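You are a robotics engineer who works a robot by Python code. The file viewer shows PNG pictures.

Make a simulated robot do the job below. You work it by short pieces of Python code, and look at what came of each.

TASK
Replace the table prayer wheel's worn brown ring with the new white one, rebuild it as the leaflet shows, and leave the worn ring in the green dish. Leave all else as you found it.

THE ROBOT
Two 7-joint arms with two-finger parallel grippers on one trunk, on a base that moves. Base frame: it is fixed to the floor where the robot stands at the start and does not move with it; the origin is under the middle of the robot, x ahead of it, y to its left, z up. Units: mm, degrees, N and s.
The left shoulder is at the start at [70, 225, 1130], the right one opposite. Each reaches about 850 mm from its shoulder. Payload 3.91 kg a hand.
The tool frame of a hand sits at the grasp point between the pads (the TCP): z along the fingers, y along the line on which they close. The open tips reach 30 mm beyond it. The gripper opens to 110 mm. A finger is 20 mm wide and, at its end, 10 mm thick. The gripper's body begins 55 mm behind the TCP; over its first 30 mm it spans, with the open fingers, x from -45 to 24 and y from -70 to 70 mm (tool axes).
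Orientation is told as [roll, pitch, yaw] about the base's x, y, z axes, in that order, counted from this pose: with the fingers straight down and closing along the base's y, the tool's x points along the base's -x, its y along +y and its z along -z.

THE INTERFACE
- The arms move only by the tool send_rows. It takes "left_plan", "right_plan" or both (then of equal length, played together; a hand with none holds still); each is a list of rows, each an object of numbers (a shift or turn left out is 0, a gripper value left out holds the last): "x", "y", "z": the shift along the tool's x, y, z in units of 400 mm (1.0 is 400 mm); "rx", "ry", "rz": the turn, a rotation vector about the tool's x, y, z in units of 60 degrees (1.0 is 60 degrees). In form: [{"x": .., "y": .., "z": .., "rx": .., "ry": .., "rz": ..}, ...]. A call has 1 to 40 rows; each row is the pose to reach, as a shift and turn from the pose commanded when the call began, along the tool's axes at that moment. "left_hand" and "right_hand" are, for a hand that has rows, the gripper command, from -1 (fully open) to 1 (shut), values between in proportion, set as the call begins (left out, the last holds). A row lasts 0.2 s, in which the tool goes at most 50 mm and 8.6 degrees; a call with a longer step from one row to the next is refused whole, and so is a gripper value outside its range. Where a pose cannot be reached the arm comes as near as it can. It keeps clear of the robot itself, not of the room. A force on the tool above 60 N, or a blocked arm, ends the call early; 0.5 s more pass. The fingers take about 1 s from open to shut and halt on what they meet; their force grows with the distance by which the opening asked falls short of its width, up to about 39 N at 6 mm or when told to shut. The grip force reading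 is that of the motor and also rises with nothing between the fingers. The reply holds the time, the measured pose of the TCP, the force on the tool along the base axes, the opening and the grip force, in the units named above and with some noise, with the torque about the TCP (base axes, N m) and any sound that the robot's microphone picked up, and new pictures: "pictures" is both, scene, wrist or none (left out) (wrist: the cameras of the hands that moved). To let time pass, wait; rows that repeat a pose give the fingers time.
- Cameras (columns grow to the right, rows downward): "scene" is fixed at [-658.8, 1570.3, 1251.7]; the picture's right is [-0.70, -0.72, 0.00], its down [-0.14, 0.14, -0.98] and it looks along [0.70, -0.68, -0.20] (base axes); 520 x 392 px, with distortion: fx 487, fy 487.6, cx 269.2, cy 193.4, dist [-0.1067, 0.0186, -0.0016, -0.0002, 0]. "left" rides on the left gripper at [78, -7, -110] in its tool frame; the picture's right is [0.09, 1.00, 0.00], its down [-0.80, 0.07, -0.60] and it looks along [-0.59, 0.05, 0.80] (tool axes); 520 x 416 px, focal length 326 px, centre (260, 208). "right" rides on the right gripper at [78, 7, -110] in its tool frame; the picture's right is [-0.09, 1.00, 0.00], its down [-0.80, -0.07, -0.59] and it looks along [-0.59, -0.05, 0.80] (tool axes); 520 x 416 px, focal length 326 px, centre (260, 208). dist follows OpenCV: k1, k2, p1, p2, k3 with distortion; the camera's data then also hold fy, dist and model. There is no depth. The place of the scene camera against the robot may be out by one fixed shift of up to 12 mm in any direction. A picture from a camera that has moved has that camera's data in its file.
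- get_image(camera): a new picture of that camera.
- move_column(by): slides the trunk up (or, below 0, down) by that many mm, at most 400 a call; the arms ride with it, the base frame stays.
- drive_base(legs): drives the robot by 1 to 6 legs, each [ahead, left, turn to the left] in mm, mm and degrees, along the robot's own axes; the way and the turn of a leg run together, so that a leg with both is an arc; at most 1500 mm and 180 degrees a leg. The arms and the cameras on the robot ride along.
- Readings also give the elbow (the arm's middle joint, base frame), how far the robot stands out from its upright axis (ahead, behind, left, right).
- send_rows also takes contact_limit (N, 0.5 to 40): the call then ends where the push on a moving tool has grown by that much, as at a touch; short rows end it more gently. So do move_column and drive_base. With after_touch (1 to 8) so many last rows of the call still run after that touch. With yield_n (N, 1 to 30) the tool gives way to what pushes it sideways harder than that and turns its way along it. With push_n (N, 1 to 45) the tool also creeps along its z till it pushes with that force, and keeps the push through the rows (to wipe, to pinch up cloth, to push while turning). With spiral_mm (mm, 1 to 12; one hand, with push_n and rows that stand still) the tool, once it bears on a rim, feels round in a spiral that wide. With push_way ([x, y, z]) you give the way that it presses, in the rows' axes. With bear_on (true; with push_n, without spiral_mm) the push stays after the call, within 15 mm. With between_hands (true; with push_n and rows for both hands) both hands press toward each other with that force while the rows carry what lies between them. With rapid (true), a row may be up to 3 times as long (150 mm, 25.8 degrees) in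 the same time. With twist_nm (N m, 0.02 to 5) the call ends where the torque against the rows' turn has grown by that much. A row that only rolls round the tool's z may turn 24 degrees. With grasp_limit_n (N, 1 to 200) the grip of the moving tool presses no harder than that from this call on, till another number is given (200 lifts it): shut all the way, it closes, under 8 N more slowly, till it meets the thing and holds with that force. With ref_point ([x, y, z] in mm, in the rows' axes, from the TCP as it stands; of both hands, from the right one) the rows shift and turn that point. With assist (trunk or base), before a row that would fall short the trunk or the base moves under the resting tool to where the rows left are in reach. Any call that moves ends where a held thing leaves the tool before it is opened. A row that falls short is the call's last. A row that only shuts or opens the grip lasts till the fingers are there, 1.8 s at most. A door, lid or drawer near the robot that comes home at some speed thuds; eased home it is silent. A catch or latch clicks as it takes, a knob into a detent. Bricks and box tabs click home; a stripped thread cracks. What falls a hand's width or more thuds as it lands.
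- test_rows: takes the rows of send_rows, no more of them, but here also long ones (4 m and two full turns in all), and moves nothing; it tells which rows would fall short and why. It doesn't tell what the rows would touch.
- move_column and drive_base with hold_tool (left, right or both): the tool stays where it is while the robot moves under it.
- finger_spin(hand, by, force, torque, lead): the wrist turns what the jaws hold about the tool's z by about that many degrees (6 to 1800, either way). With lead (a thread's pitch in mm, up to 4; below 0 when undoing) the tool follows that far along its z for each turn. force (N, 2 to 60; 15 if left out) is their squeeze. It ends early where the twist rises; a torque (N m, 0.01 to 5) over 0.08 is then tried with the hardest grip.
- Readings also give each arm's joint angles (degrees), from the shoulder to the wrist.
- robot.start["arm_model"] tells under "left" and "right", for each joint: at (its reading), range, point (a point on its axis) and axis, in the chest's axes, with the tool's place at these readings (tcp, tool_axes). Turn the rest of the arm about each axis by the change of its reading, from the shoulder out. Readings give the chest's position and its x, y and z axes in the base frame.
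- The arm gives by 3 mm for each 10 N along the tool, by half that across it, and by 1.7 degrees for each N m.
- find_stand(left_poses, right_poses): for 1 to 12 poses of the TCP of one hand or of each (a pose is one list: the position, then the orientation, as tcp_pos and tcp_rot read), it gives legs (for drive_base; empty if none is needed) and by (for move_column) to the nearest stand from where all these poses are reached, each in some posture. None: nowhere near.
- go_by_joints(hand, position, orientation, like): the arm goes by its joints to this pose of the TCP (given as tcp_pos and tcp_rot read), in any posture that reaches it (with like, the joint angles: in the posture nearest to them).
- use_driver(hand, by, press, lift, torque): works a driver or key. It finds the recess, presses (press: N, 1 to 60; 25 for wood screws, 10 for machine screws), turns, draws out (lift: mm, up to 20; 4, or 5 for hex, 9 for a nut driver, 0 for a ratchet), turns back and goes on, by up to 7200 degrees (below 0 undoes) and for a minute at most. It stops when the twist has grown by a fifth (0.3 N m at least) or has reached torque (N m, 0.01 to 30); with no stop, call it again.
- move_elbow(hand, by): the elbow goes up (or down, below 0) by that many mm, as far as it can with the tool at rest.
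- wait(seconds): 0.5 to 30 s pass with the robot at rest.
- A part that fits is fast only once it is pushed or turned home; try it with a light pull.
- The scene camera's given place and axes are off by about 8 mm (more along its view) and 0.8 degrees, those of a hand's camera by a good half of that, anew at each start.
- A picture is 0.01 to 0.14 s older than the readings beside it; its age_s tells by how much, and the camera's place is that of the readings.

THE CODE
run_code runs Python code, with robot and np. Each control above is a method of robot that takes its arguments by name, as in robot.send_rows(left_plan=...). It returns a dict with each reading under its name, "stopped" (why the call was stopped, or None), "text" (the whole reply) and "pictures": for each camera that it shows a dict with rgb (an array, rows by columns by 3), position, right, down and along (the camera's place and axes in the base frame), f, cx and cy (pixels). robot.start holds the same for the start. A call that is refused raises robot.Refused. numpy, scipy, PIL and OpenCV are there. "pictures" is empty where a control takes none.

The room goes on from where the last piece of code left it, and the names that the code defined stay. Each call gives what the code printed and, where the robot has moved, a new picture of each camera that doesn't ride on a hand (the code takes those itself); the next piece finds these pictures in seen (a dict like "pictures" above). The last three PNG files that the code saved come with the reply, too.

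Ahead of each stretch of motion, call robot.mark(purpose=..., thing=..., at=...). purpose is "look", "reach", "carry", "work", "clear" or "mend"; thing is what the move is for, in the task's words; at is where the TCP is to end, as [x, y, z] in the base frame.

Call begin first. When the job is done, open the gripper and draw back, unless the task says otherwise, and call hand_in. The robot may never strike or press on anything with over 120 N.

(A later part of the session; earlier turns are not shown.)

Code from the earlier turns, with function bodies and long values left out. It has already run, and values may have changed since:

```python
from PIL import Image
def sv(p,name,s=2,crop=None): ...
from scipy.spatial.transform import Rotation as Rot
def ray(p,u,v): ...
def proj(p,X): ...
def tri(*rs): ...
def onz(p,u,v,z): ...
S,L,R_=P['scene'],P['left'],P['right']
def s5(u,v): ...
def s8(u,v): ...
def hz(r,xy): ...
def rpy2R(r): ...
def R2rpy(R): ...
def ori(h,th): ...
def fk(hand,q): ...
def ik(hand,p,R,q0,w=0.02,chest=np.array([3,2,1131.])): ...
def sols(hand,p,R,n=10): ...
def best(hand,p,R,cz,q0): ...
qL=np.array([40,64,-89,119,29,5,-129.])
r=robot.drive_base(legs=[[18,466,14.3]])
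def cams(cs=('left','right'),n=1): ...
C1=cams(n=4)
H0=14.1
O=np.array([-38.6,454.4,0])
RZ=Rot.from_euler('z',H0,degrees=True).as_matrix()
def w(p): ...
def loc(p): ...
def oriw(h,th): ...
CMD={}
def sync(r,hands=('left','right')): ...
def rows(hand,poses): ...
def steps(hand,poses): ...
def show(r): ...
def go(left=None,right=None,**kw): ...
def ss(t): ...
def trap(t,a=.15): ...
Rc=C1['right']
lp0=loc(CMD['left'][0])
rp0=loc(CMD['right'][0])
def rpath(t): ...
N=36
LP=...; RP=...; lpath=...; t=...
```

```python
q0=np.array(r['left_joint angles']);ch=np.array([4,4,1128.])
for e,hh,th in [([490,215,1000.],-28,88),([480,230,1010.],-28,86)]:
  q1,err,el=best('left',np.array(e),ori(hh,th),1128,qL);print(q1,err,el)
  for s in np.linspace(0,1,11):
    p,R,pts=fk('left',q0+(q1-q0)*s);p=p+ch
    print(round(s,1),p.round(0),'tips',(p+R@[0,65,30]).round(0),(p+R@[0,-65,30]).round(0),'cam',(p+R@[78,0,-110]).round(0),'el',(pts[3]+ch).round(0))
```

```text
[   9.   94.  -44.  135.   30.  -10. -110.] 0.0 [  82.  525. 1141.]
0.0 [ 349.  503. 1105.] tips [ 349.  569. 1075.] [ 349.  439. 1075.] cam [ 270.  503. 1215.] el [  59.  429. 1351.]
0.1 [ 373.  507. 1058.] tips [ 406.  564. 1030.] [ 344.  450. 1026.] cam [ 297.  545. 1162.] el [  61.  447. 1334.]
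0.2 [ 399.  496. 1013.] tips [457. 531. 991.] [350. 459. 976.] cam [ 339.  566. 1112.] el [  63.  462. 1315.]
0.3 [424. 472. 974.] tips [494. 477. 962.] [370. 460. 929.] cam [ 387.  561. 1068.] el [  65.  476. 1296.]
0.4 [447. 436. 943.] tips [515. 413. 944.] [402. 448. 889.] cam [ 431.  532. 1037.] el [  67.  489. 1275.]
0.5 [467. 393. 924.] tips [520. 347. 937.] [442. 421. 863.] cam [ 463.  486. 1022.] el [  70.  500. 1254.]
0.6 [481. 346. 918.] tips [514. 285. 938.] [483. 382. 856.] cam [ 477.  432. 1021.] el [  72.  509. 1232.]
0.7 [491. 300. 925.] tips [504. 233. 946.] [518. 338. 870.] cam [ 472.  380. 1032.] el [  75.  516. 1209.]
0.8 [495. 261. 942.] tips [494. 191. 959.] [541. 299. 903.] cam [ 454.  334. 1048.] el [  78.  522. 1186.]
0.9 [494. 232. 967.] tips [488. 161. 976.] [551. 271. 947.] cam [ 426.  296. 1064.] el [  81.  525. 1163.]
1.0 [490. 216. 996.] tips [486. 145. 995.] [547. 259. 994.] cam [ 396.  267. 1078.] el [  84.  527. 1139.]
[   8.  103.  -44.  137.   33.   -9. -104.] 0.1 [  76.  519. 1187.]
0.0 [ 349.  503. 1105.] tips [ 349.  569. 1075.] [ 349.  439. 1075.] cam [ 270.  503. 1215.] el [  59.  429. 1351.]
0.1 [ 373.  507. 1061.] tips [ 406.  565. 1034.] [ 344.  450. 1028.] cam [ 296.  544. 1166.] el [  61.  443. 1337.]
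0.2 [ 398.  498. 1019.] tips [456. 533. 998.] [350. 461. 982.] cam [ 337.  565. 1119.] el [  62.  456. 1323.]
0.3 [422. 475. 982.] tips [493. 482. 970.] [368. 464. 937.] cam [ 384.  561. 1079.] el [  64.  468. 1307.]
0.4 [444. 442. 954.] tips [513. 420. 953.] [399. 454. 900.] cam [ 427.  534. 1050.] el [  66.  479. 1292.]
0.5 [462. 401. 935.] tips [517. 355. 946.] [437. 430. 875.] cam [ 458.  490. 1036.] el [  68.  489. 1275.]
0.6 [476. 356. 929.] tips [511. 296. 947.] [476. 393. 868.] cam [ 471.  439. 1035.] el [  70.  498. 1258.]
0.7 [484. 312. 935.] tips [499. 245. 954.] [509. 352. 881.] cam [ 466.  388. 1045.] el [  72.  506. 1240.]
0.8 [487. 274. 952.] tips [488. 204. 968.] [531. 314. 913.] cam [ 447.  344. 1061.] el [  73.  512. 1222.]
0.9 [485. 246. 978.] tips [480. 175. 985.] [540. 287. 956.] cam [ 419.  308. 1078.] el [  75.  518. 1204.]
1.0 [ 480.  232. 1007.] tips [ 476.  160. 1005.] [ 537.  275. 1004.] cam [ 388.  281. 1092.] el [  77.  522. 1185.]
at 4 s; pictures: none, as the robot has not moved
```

```python
N=36
def mk(e,hh,th,mid,s0,pw,dz=0):
    def lpath(t):
        s=trap(t,.1)
        p=(1-s)**2*lp0+2*s*(1-s)*(np.array(mid,float)-[0,0,dz])+s*s*(np.array(e,float)-[0,0,dz])
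        return w(p),oriw(180+(hh-180)*s,th*np.clip((s-s0)/(1-s0),0,1)**pw)
    return [lpath((i+1)/N) for i in range(N)]
for dz in [0,60,120]:
  for mid in ([490,420,1040],[560,420,1020],[480,280,1020]):
    for s0,pw in [(0,1),(.4,1)]:
        e=[490,215,1000];hh=-28
        LP=mk(e,hh,88,mid,s0,pw,dz)
        more=LP[1::2]+[(w(np.array(e)+(np.array([440,130,880])-e)*s-[0,0,dz]),oriw(hh+(-45-hh)*s,90)) for s in (.3,.6,1)]+[(w([500,70,z-dz]),oriw(-45,90)) for z in (880,940,1000)]+[(w([470,230,1000-dz]),oriw(-45,90))]
        print(dz,mid,s0,np.round(steps('left',LP),1),robot.test_rows(left_plan=rows('left',more))['text'][:170])
```

```text
0 [490, 420, 1040] 0 [12.3  7. ] left hand would fall short: row 4, 5, 6, 7, 8, 9, 10, 15, 16, 17, 18, 19, 20, 21, 22, 23, 24, 25 (row 4: joint 2, 5 at its end (1 is at the shoulder); short by 11.0 mm an
0 [490, 420, 1040] 0.4 [12.3  7.9] left hand would fall short: row 15, 16, 17, 18, 19, 20, 21, 22, 23, 24, 25 (row 15: joint 2, 5 at its end (1 is at the shoulder); short by 22.0 mm and 295.0 degrees; anot
0 [560, 420, 1020] 0 [13.6  7. ] left hand would fall short: row 4, 5, 6, 7, 8, 9, 10, 11, 15, 16, 17, 18, 19, 20, 21, 22, 23, 24, 25 (row 4: joint 2, 5 at its end (1 is at the shoulder); short by 17.0 m
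0 [560, 420, 1020] 0.4 [13.6  7.9] left hand would fall short: row 15, 16, 17, 18, 19, 20, 21, 22, 23, 24, 25 (row 15: joint 2, 5 at its end (1 is at the shoulder); short by 21.0 mm and 295.0 degrees; anot
0 [480, 280, 1020] 0 [15.7  7. ] left hand would fall short: row 4, 5, 6, 7, 8, 9, 10, 11, 12, 13, 14, 15, 16, 17, 18, 19, 20, 21, 22, 23, 24, 25 (row 4: joint 2, 5 at its end (1 is at the shoulder); sho
0 [480, 280, 1020] 0.4 [15.7  7.9] left hand would fall short: row 15, 16, 17, 18, 19, 20, 21, 22, 23, 24, 25 (row 15: joint 2, 5 at its end (1 is at the shoulder); short by 14.0 mm and 320.0 degrees; anot
60 [490, 420, 1040] 0 [12.4  7. ] left hand would fall short: row 5, 6, 7, 8, 9, 10, 15 (row 5: joint 2, 5 at its end (1 is at the shoulder); short by 6.0 mm and 4.0 degrees; another posture of the arm re
60 [490, 420, 1040] 0.4 [12.4  7.9] left hand would fall short: row 15, 16, 17, 18, 19, 20, 21, 22, 23, 24, 25 (row 15: joint 2, 5 at its end (1 is at the shoulder); short by 22.0 mm and 298.0 degrees; anot
60 [560, 420, 1020] 0 [15.2  7. ] left hand would fall short: row 5, 6, 7, 8, 9, 10, 15, 16, 17, 18, 19, 20, 21, 22, 23, 24, 25 (row 5: joint 2, 5 at its end (1 is at the shoulder); short by 18.0 mm and 1
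60 [560, 420, 1020] 0.4 [15.2  7.9] left hand would fall short: row 15, 16, 17, 18, 19, 20, 21, 22, 23, 24, 25 (row 15: joint 2, 5 at its end (1 is at the shoulder); short by 22.0 mm and 295.0 degrees; anot
60 [480, 280, 1020] 0 [17.  7.] left hand would fall short: row 5, 6, 7, 8, 9, 10, 11, 12, 13, 14, 15, 16, 17, 18, 19, 20, 21, 22, 23, 24, 25 (row 5: joint 2, 5 at its end (1 is at the shoulder); short 
60 [480, 280, 1020] 0.4 [17.   7.9] left hand would fall short: row 15, 16, 17, 18, 19, 20, 21, 22, 23, 24, 25 (row 15: joint 2, 5 at its end (1 is at the shoulder); short by 14.0 mm and 326.0 degrees; anot
120 [490, 420, 1040] 0 [14.3  7. ] left hand would fall short: row 14, 15, 16, 17, 18, 19, 20, 21, 22, 23, 24, 25 (row 14: joint 2 at its end (1 is at the shoulder); short by 9.0 mm and 5.0 degrees; anothe
120 [490, 420, 1040] 0.4 [14.3  7.9] left hand would fall short: row 15, 17, 18, 19, 20, 21, 22, 23, 24, 25 (row 15: joint 2, 5 at its end (1 is at the shoulder); short by 23.0 mm and 300.0 degrees; another 
120 [560, 420, 1020] 0 [17.2  7. ] left hand would fall short: row 7, 8, 9, 14, 15 (row 7: joint 2, 5 at its end (1 is at the shoulder); short by 8.0 mm and 4.0 degrees; another posture of the arm reaches 
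120 [560, 420, 1020] 0.4 [17.2  7.9] left hand would fall short: row 15, 17, 18, 19, 20, 21, 22, 23, 24, 25 (row 15: the arm would meet the other arm; short by 21.0 mm and 299.0 degrees; another posture of t
120 [480, 280, 1020] 0 [18.9  7. ] left hand would fall short: row 6, 7, 8, 9, 10, 11, 12, 13, 14, 15, 16, 17, 18, 19, 20, 21, 22, 23, 24, 25 (row 6: joint 2, 5 at its end (1 is at the shoulder); short by 
120 [480, 280, 1020] 0.4 [18.9  7.9] left hand would fall short: row 15, 16, 17, 18, 19, 20, 21, 22, 23, 24, 25 (row 15: joint 1, 2, 5 at its end (1 is at the shoulder); short by 14.0 mm and 329.0 degrees; a
at 4 s; pictures: scene
```

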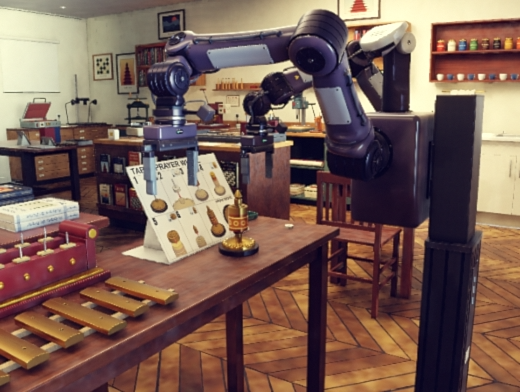

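```python
def rows(hand,poses):
    p0,Rc=CMD[hand];out=[];pv=np.zeros(3)
    for p,R in poses:
        d=Rc.T@(p-p0)/400;v=Rot.from_matrix(Rc.T@R).as_rotvec(degrees=True)
        n=np.linalg.norm(v)
        if n>90:
            v2=v*(1-360/n)
            if np.linalg.norm(v2-pv)<np.linalg.norm(v-pv): v=v2
        pv=v;v=v/60
        out.append(dict(x=d[0],y=d[1],z=d[2],rx=v[0],ry=v[1],rz=v[2]))
    return [{k:float(v) for k,v in o.items()} for o in out]
dz=0
for mid in ([490,420,1040],[540,420,1020]):
    for s0,pw in [(.25,1.2),(.4,1)]:
        e=[490,215,1000];hh=-28
        LP=mk(e,hh,88,mid,s0,pw,dz)
        more=LP[1::2]+[(w(np.array(e)+(np.array([440,130,880])-e)*s-[0,0,dz]),oriw(hh+(-45-hh)*s,90)) for s in (.3,.6,1)]+[(w([500,70,z-dz]),oriw(-45,90)) for z in (880,940,1000)]+[(w([470,230,1000-dz]),oriw(-45,90))]
        rr=rows('left',LP);vv=np.array([[a['rx'],a['ry'],a['rz']] for a in rr])*60
        print(dz,mid,s0,np.round(steps('left',LP),1),np.linalg.norm(np.diff(vv,axis=0),axis=1).max().round(1),robot.test_rows(left_plan=rows('left',more))['text'][:270])
```

```text
0 [490, 420, 1040] 0.25 [12.3  7.7] 11.0 every row is in reach
0 [490, 420, 1040] 0.4 [12.3  7.9] 11.3 every row is in reach
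0 [540, 420, 1020] 0.25 [12.8  7.7] 11.0 every row is in reach
0 [540, 420, 1020] 0.4 [12.8  7.9] 11.3 every row is in reach
at 4 s; pictures: scene
```

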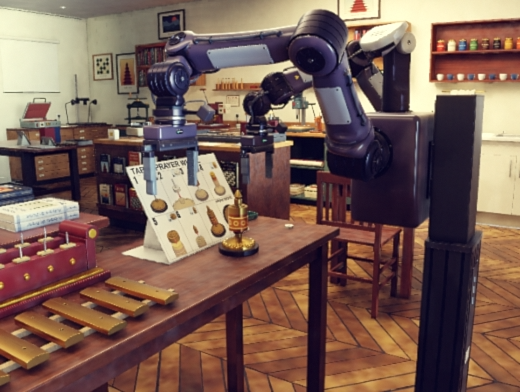

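```python
def gv(wd): return float(1-2*wd/110)
LP=mk([490,215,1000],-28,88,[490,420,1040],.25,1.2);RP=[rpath((i+1)/N) for i in range(N)]
print(robot.test_rows(left_plan=rows('left',LP),right_plan=rows('right',RP))['text'])
robot.mark(purpose='reach',thing='prayer wheel drum and finial',at=w([490,215,1000]).round(0).tolist())
r=go(LP,RP,right_hand=gv(50))
C2=cams(n=6);sv(C2['left'],'l.png',3);sv(C2['right'],'r.png')
```

```text
every row is in reach
t 12.4 stopped None
left pos [382.9, 782.2, 1000.3] loc [ 488.7  215.2 1000.3] rot [-0.1, 88.0, 166.2] F [0.3, 0.7, -0.3] T [0.0, -0.01, -0.03] w 109.9 gf 0.0 q [-25.6, 43.7, 15.9, 136.6, -18.5, -8.8, -129.0] el [-4.000e-01  4.346e+02  9.271e+02]
right pos [433.0, 498.8, 1040.9] loc [ 468.2  -71.8 1040.9] rot [-0.3, 34.8, -136.0] F [0.0, 0.3, 0.0] T [-0.01, -0.01, 0.0] w 50.4 gf 0.0 q [132.2, 44.1, -107.8, 126.5, -60.5, 3.1, -33.7] el [ 243.6 -422.1 1278.9]
>> left joints allow a turn about the tool's z of: [50.0, -320.0]
>> right joints allow a turn about the tool's z of: [210.0, -140.0]
at 12 s; pictures: scene, l.png, r.png
```

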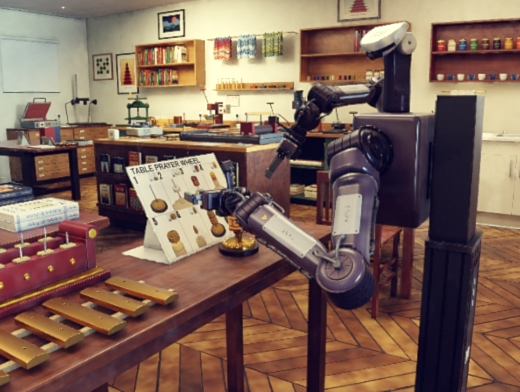

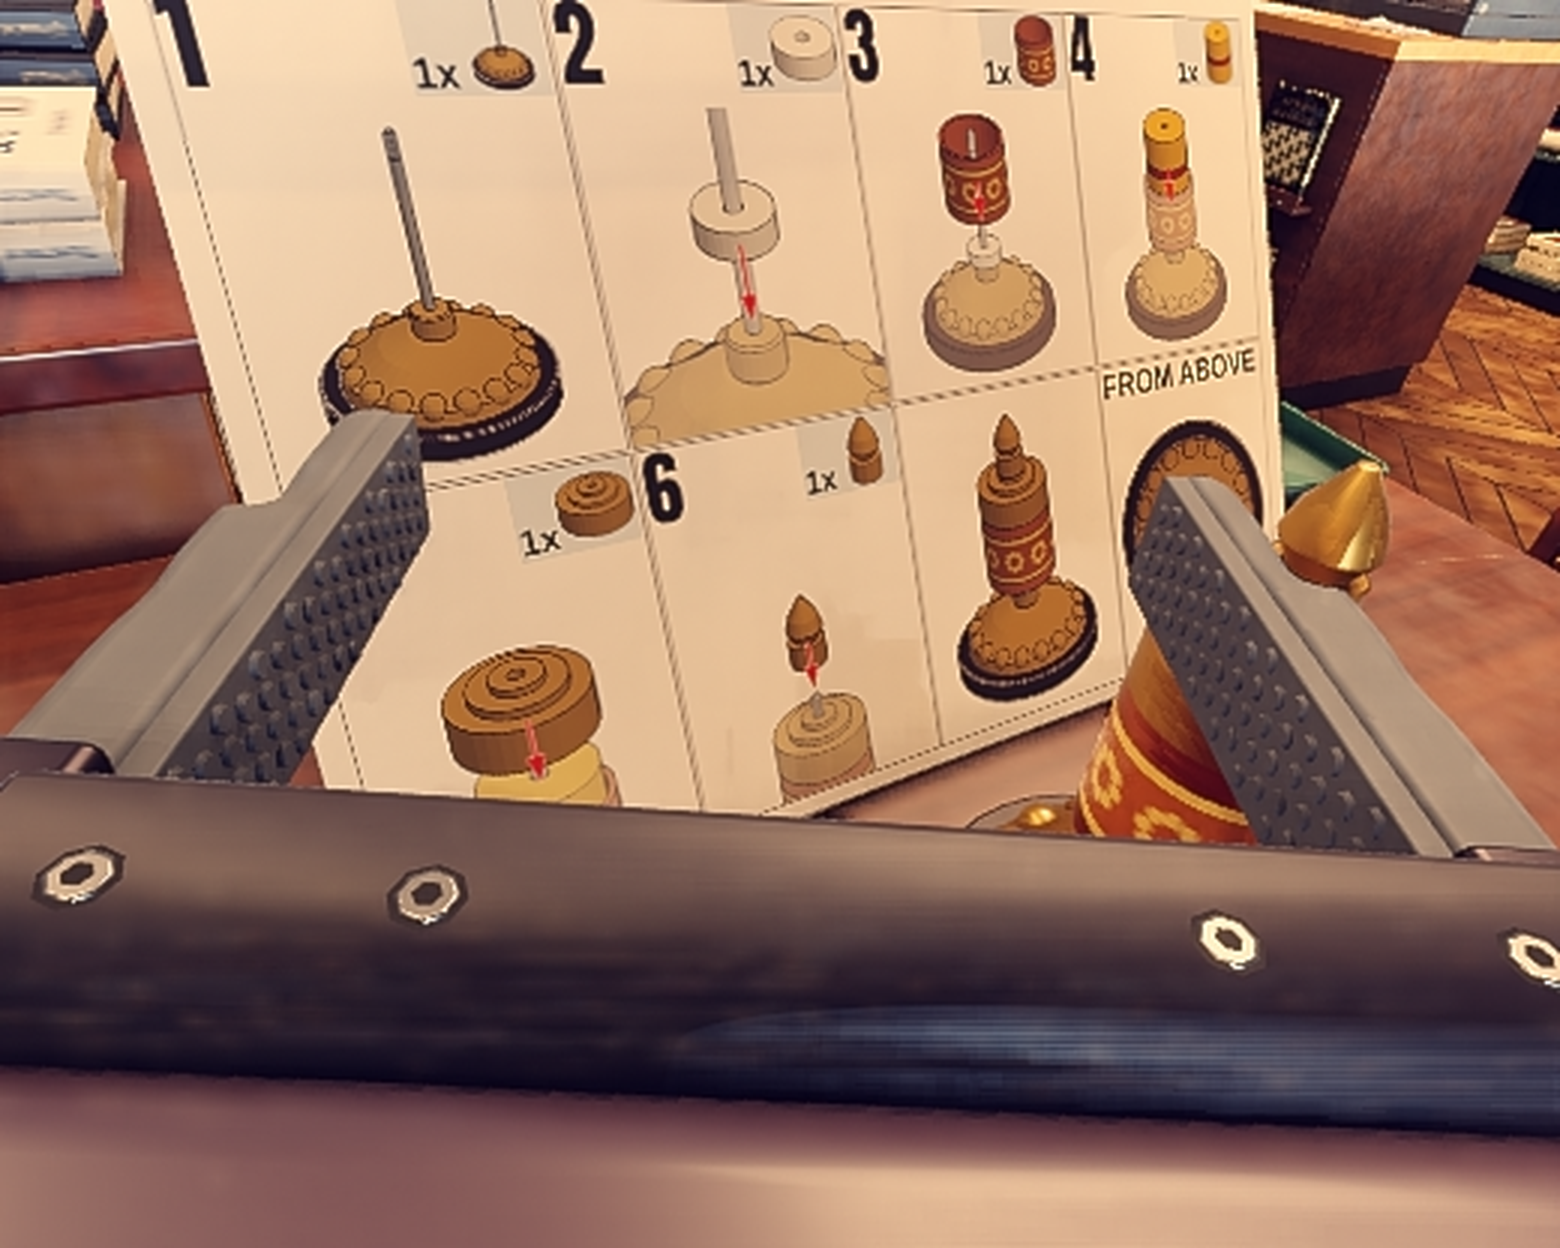

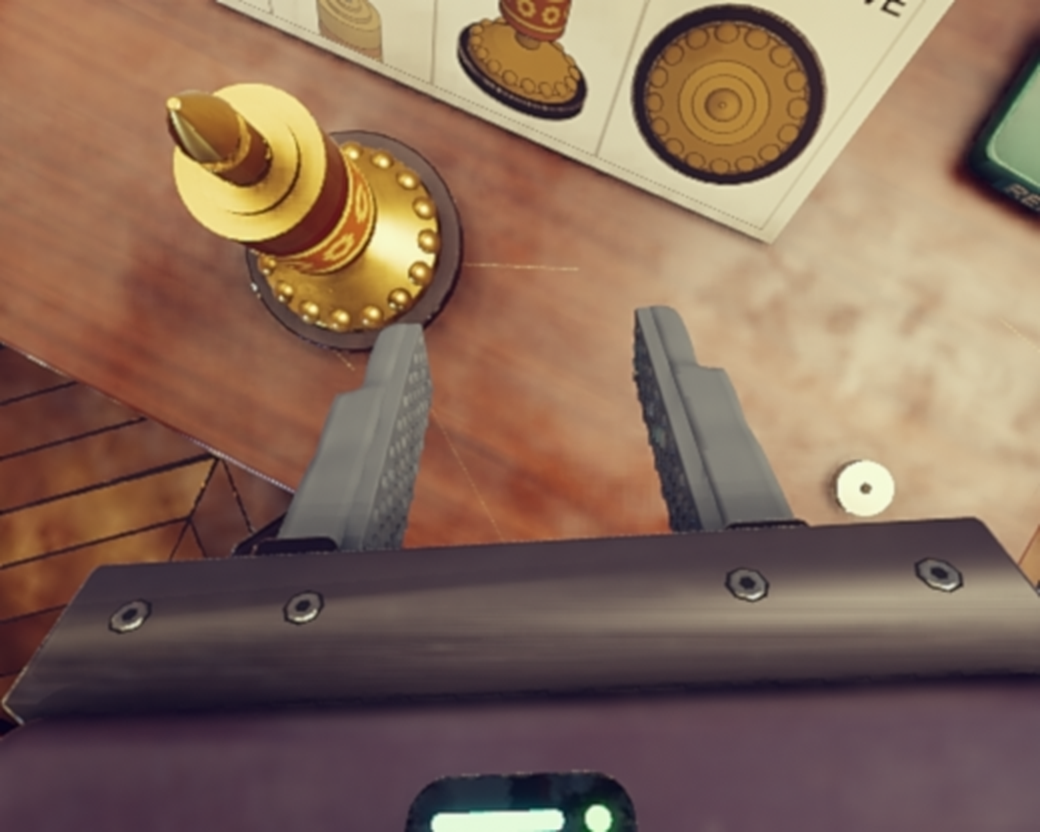

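```python
C2=cams(n=12);L2,R2=C2['left'],C2['right']
sv(L2,'a.png',7,(100,0,300,160));sv(L2,'b.png',8,(275,0,425,130));sv(L2,'c.png',7,(140,130,380,280))
```

```text
at 12 s; pictures: a.png, b.png, c.png
```

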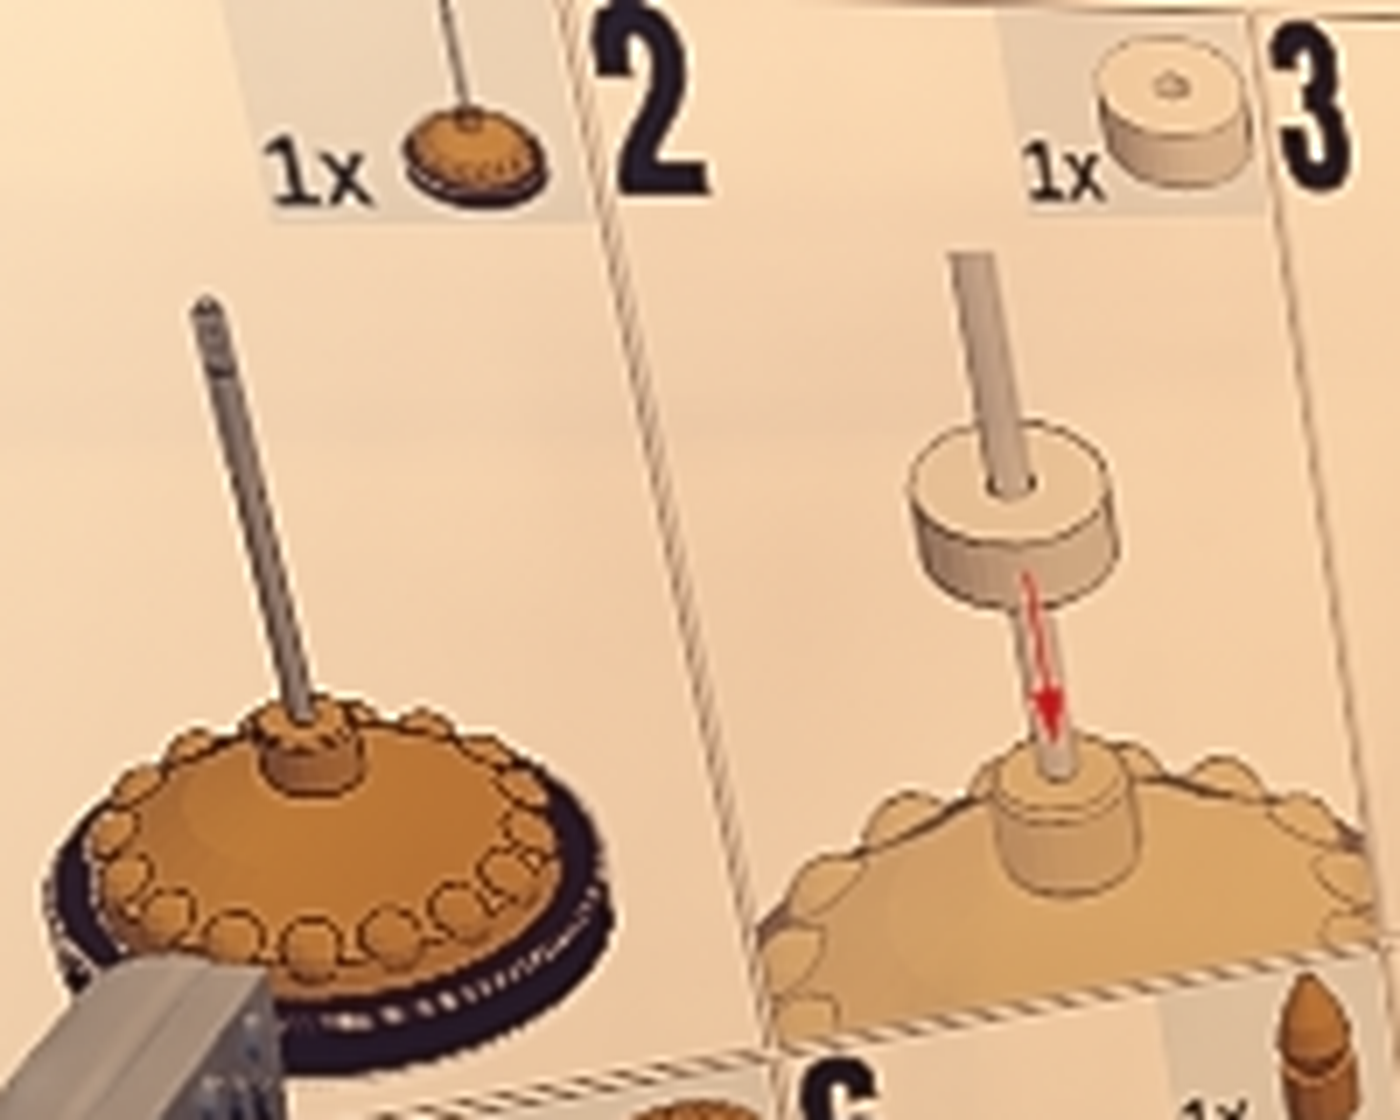

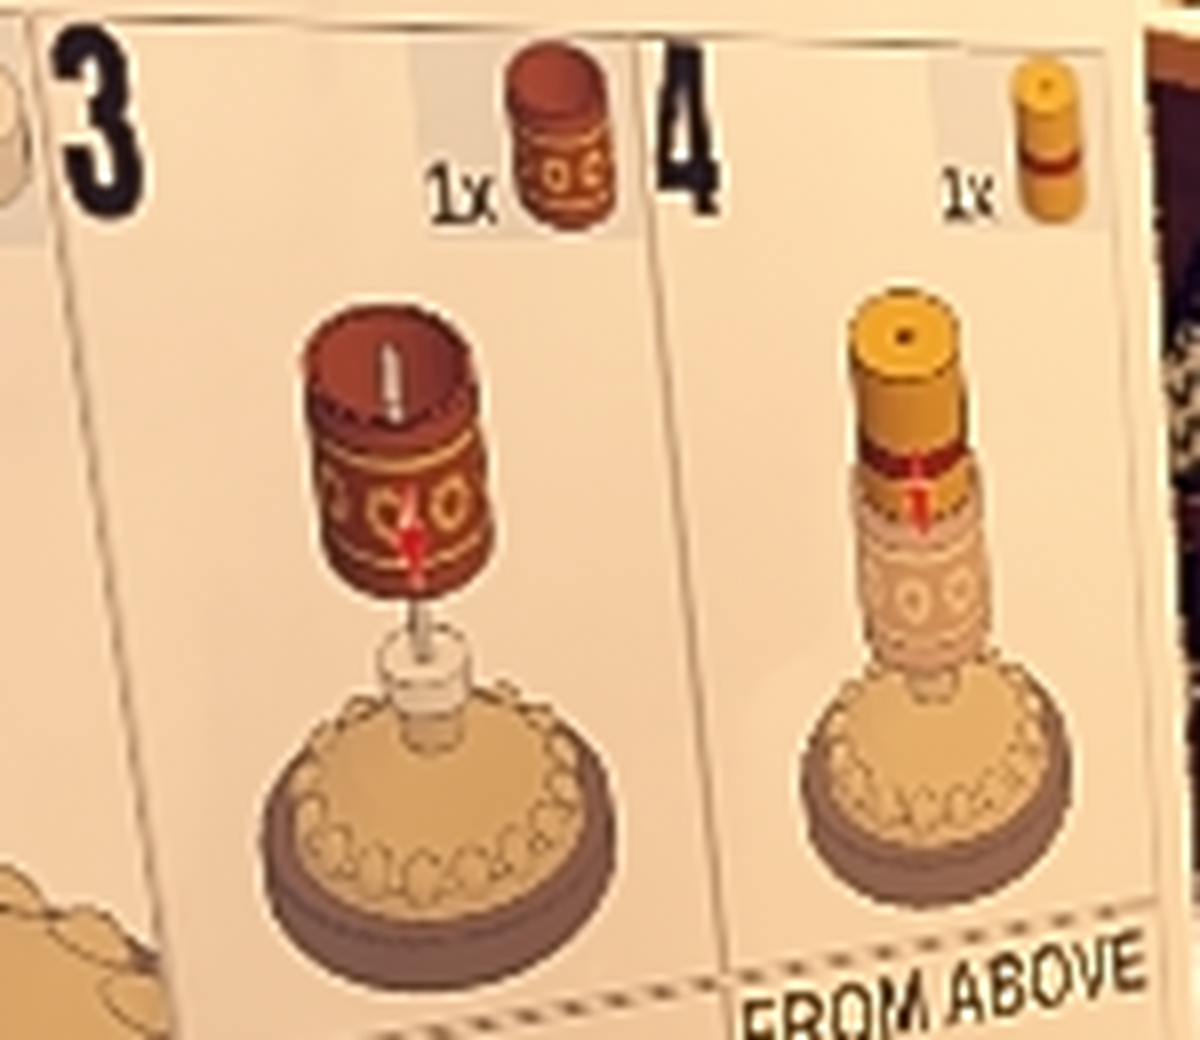

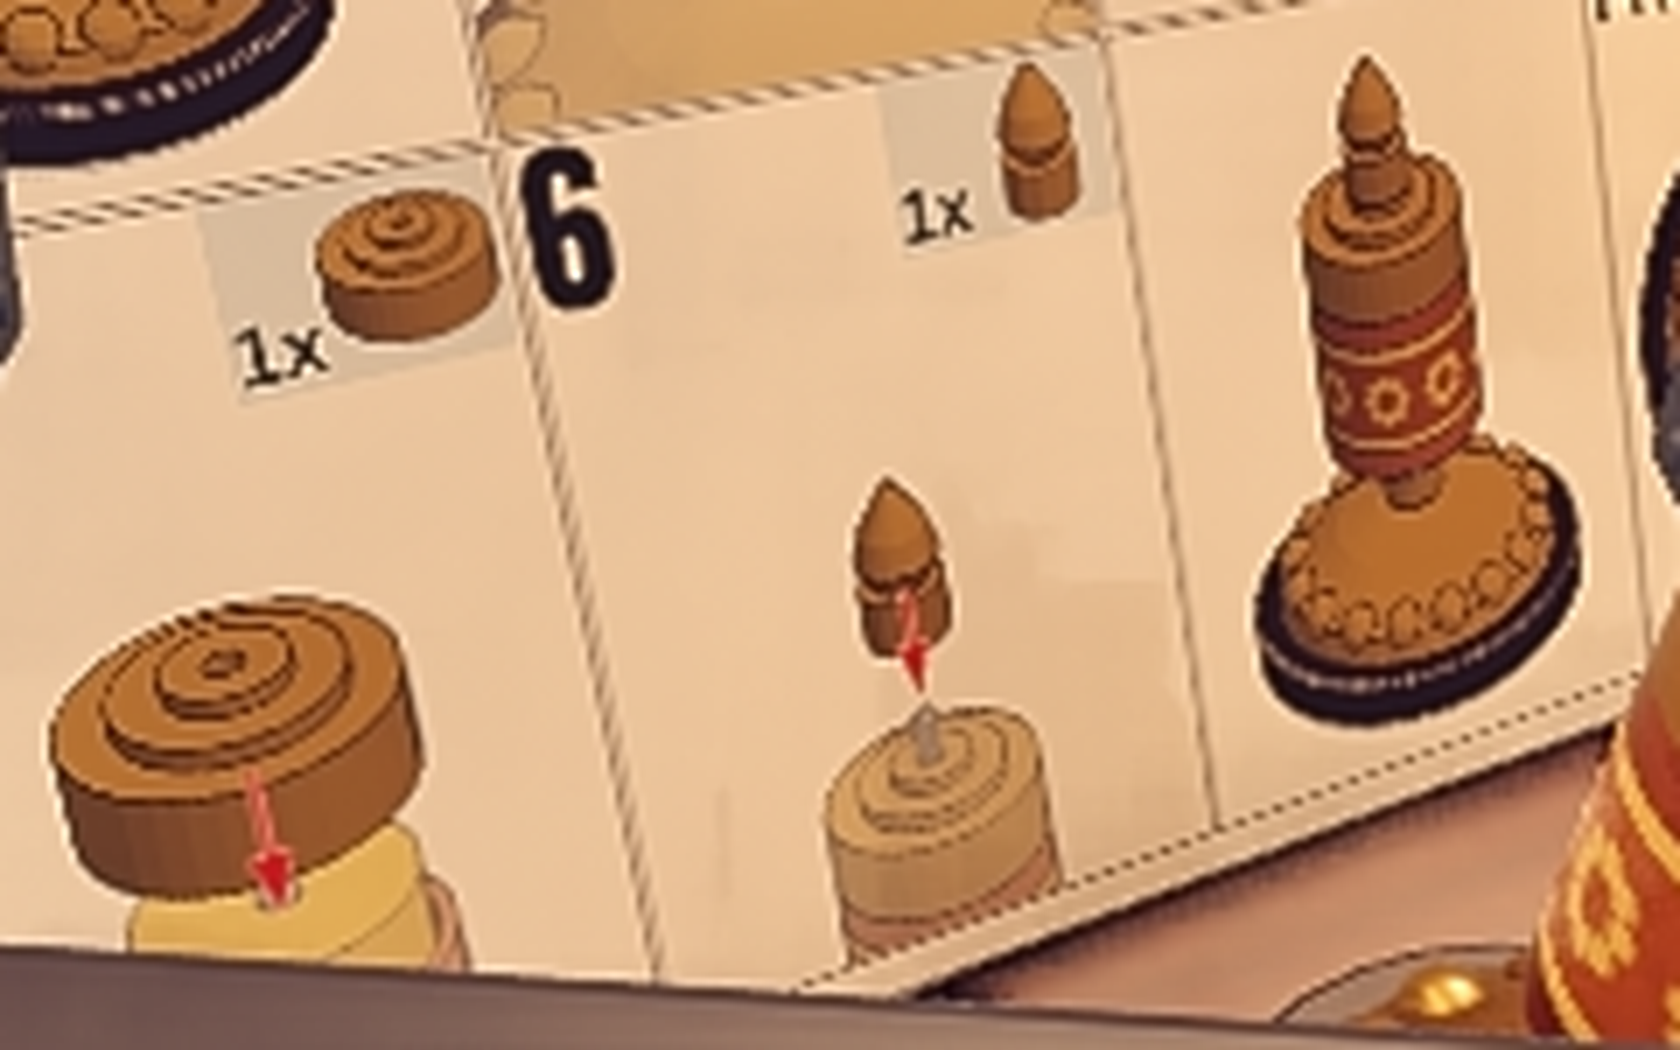

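```python
from PIL import ImageDraw
def grid(p,name,crop,s,pts=None,step=10):
    im=Image.fromarray(np.clip(p['rgb'],0,255).astype(np.uint8)).crop(crop)
    im=im.resize((int(im.width*s),int(im.height*s)),Image.BICUBIC);d=ImageDraw.Draw(im)
    for u in range(-(-crop[0]//step)*step,crop[2],step):
        d.line([((u-crop[0])*s,0),((u-crop[0])*s,8)],fill='cyan');d.text(((u-crop[0])*s+2,8),str(u),fill='cyan')
    for v in range(-(-crop[1]//step)*step,crop[3],step):
        d.line([(0,(v-crop[1])*s),(8,(v-crop[1])*s)],fill='cyan');d.text((10,(v-crop[1])*s),str(v),fill='cyan')
    if pts is not None:
        for u,v in pts:
            x,y=(u-crop[0])*s,(v-crop[1])*s;d.ellipse([x-1.2,y-1.2,x+1.2,y+1.2],fill=(0,255,255))
    if name: im.save(name)
    return im
R1=C1['right']
grid(R2,'a.png',(70,30,250,190),7);grid(R1,'b.png',(210,55,360,240),7);grid(L2,'c.png',(320,130,500,290),7)
print('tip',tri(ray(R1,295.5,226.5),ray(R2,87,51.5)),tri(ray(L2,456.7,154.7),ray(R2,87,51.5)))
print('ring',tri(ray(R1,16,149.5),ray(R2,432.5,244)))
```

```text
tip (array([433.3, 642.1, 985.1]), [5.2, 5.2]) (array([432.1, 635.3, 987.4]), [1.0, 1.0])
ring (array([510.1, 340. , 814.1]), [5.6, 5.6])
at 12 s; pictures: a.png, b.png, c.png
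```

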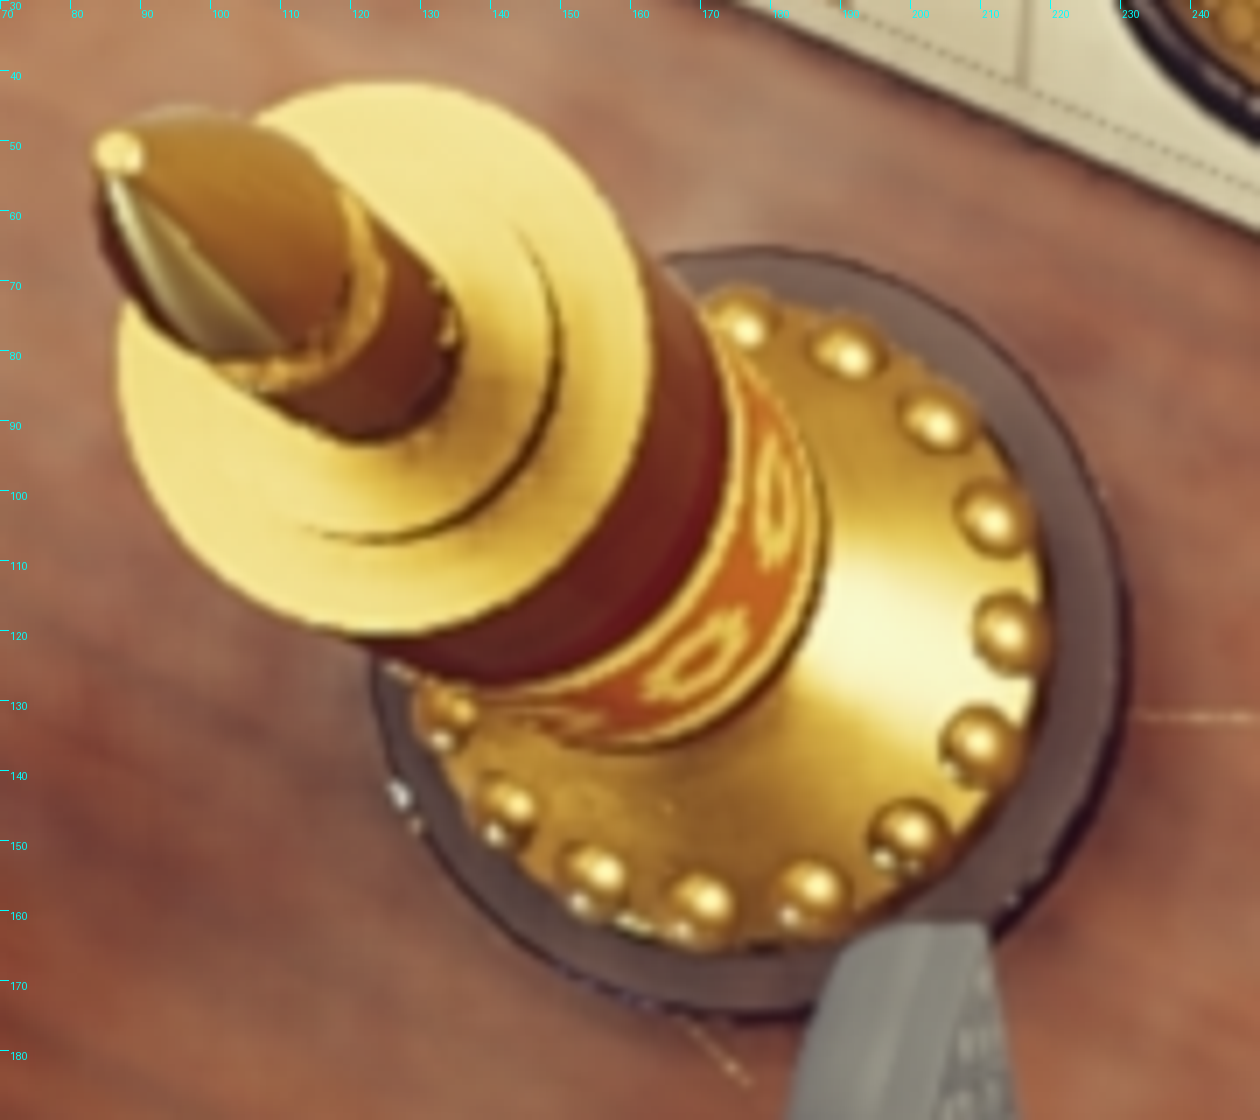

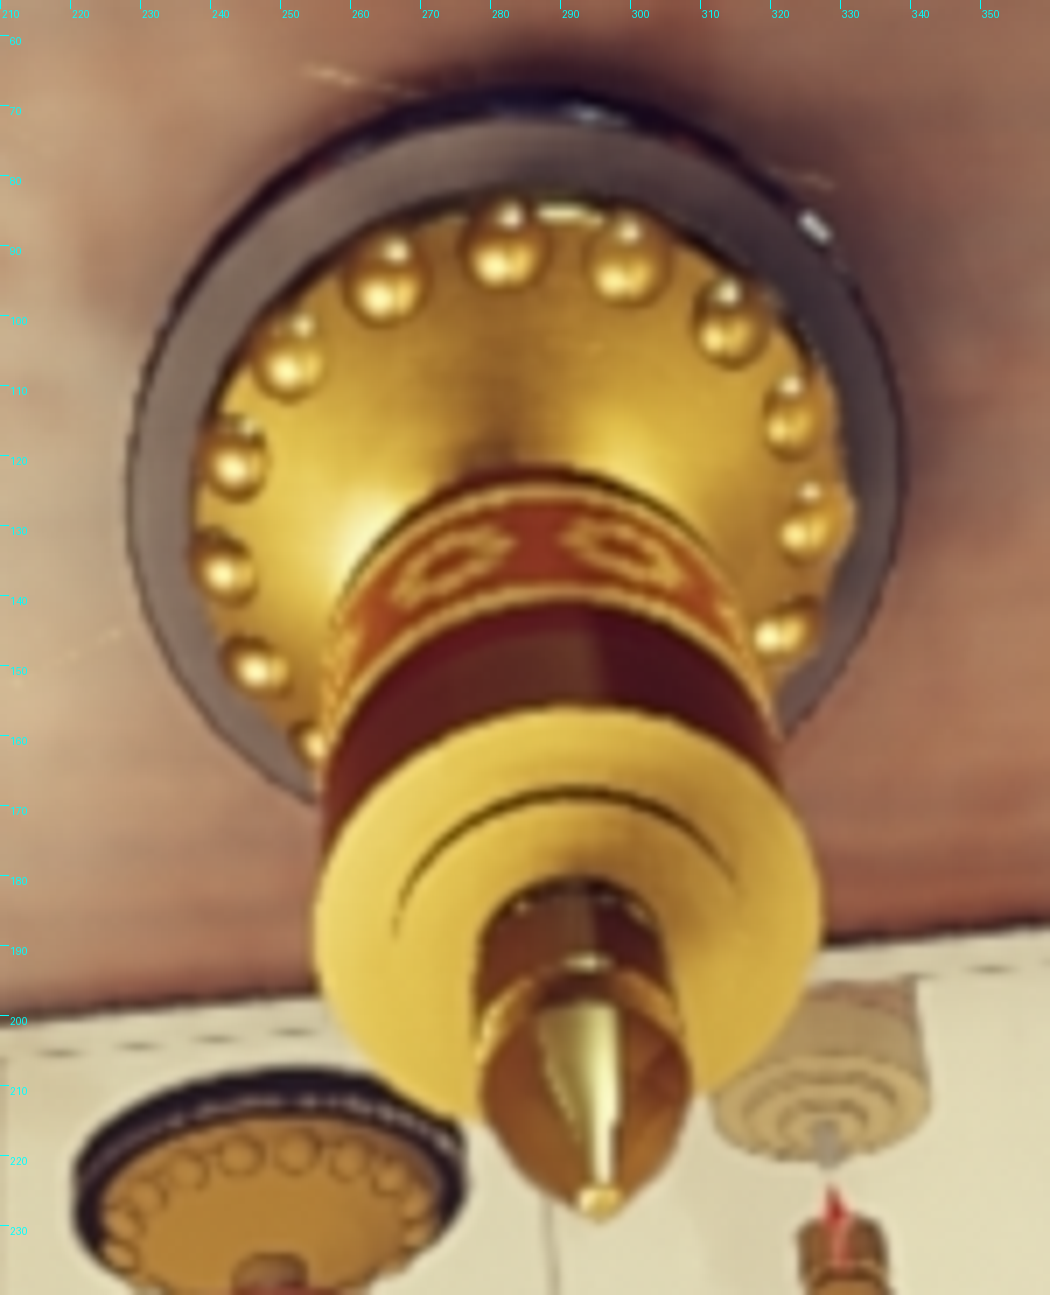

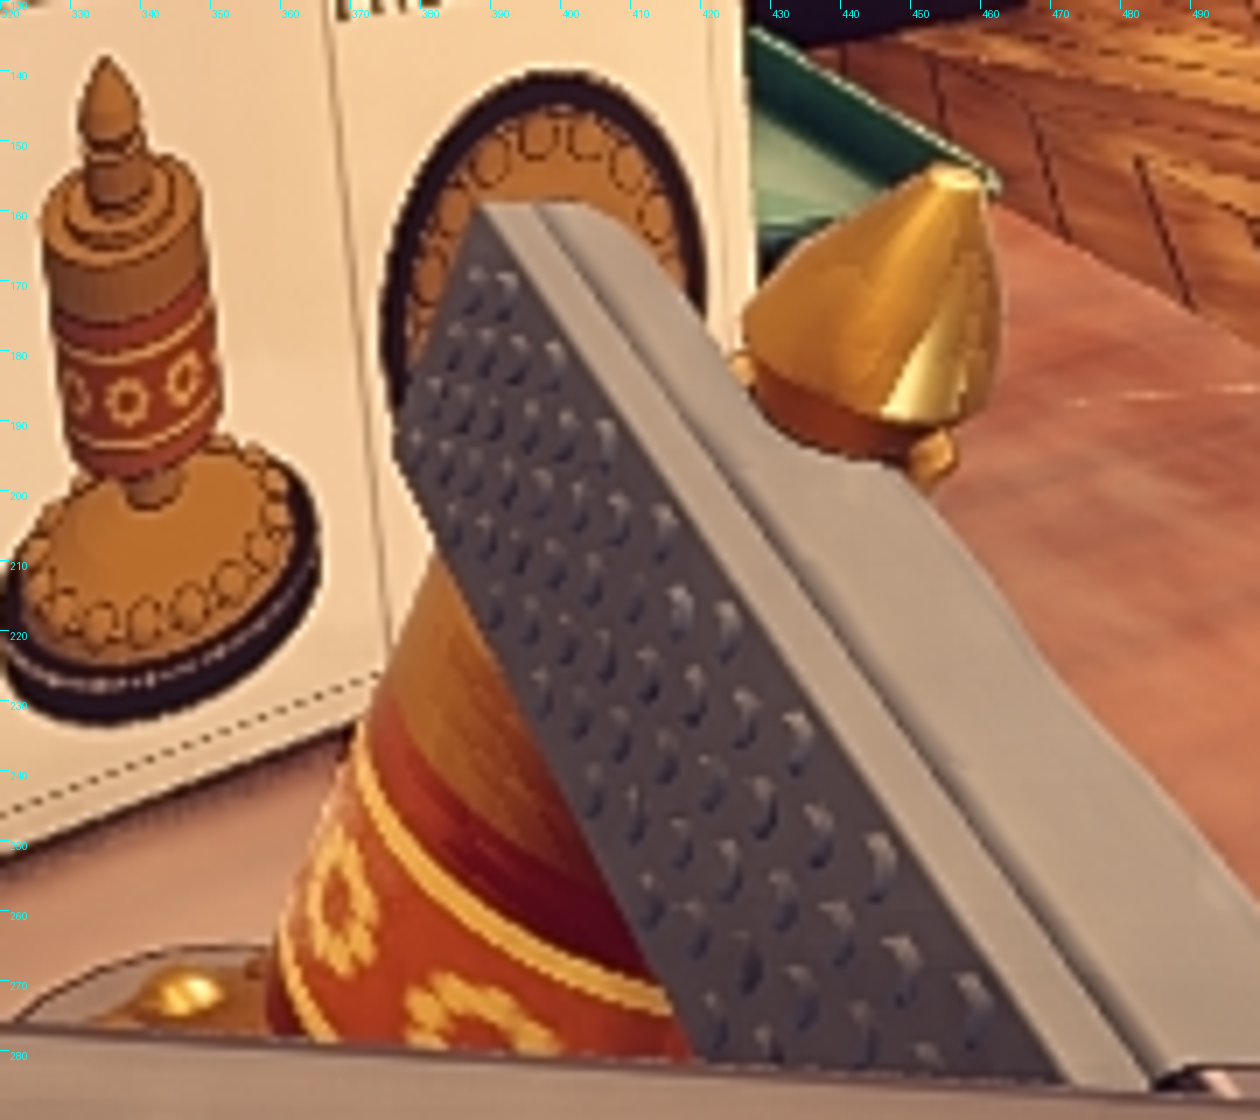

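```python
def mosaic(items,name,s=10,hw=18,cols=4):
    ims=[grid(p,None,(int(u)-hw,int(v)-hw,int(u)+hw,int(v)+hw),s,step=5) for p,u,v in items]
    W=2*hw*s;n=len(ims);M=Image.new('RGB',(W*cols,W*-(-n//cols)))
    for i,im in enumerate(ims): M.paste(im,((i%cols)*W,(i//cols)*W))
    M.save(name)
mosaic([(R1,155,184),(R1,380,165),(R2,210,178),(R2,320,170),(L2,140,157),(L2,383,176)],'a.png',s=9,hw=26,cols=3)
mosaic([(L,222,212),(R2,385,121),(L,515,168),(R1,452,180),(L,264,246),(R1,170,249),(R2,361,52),(R1,16,149),(R2,432,244),(L2,335,140),(L2,267,199),(R1,331,248)],'b.png')
```

```text
at 12 s; pictures: a.png, b.png
```

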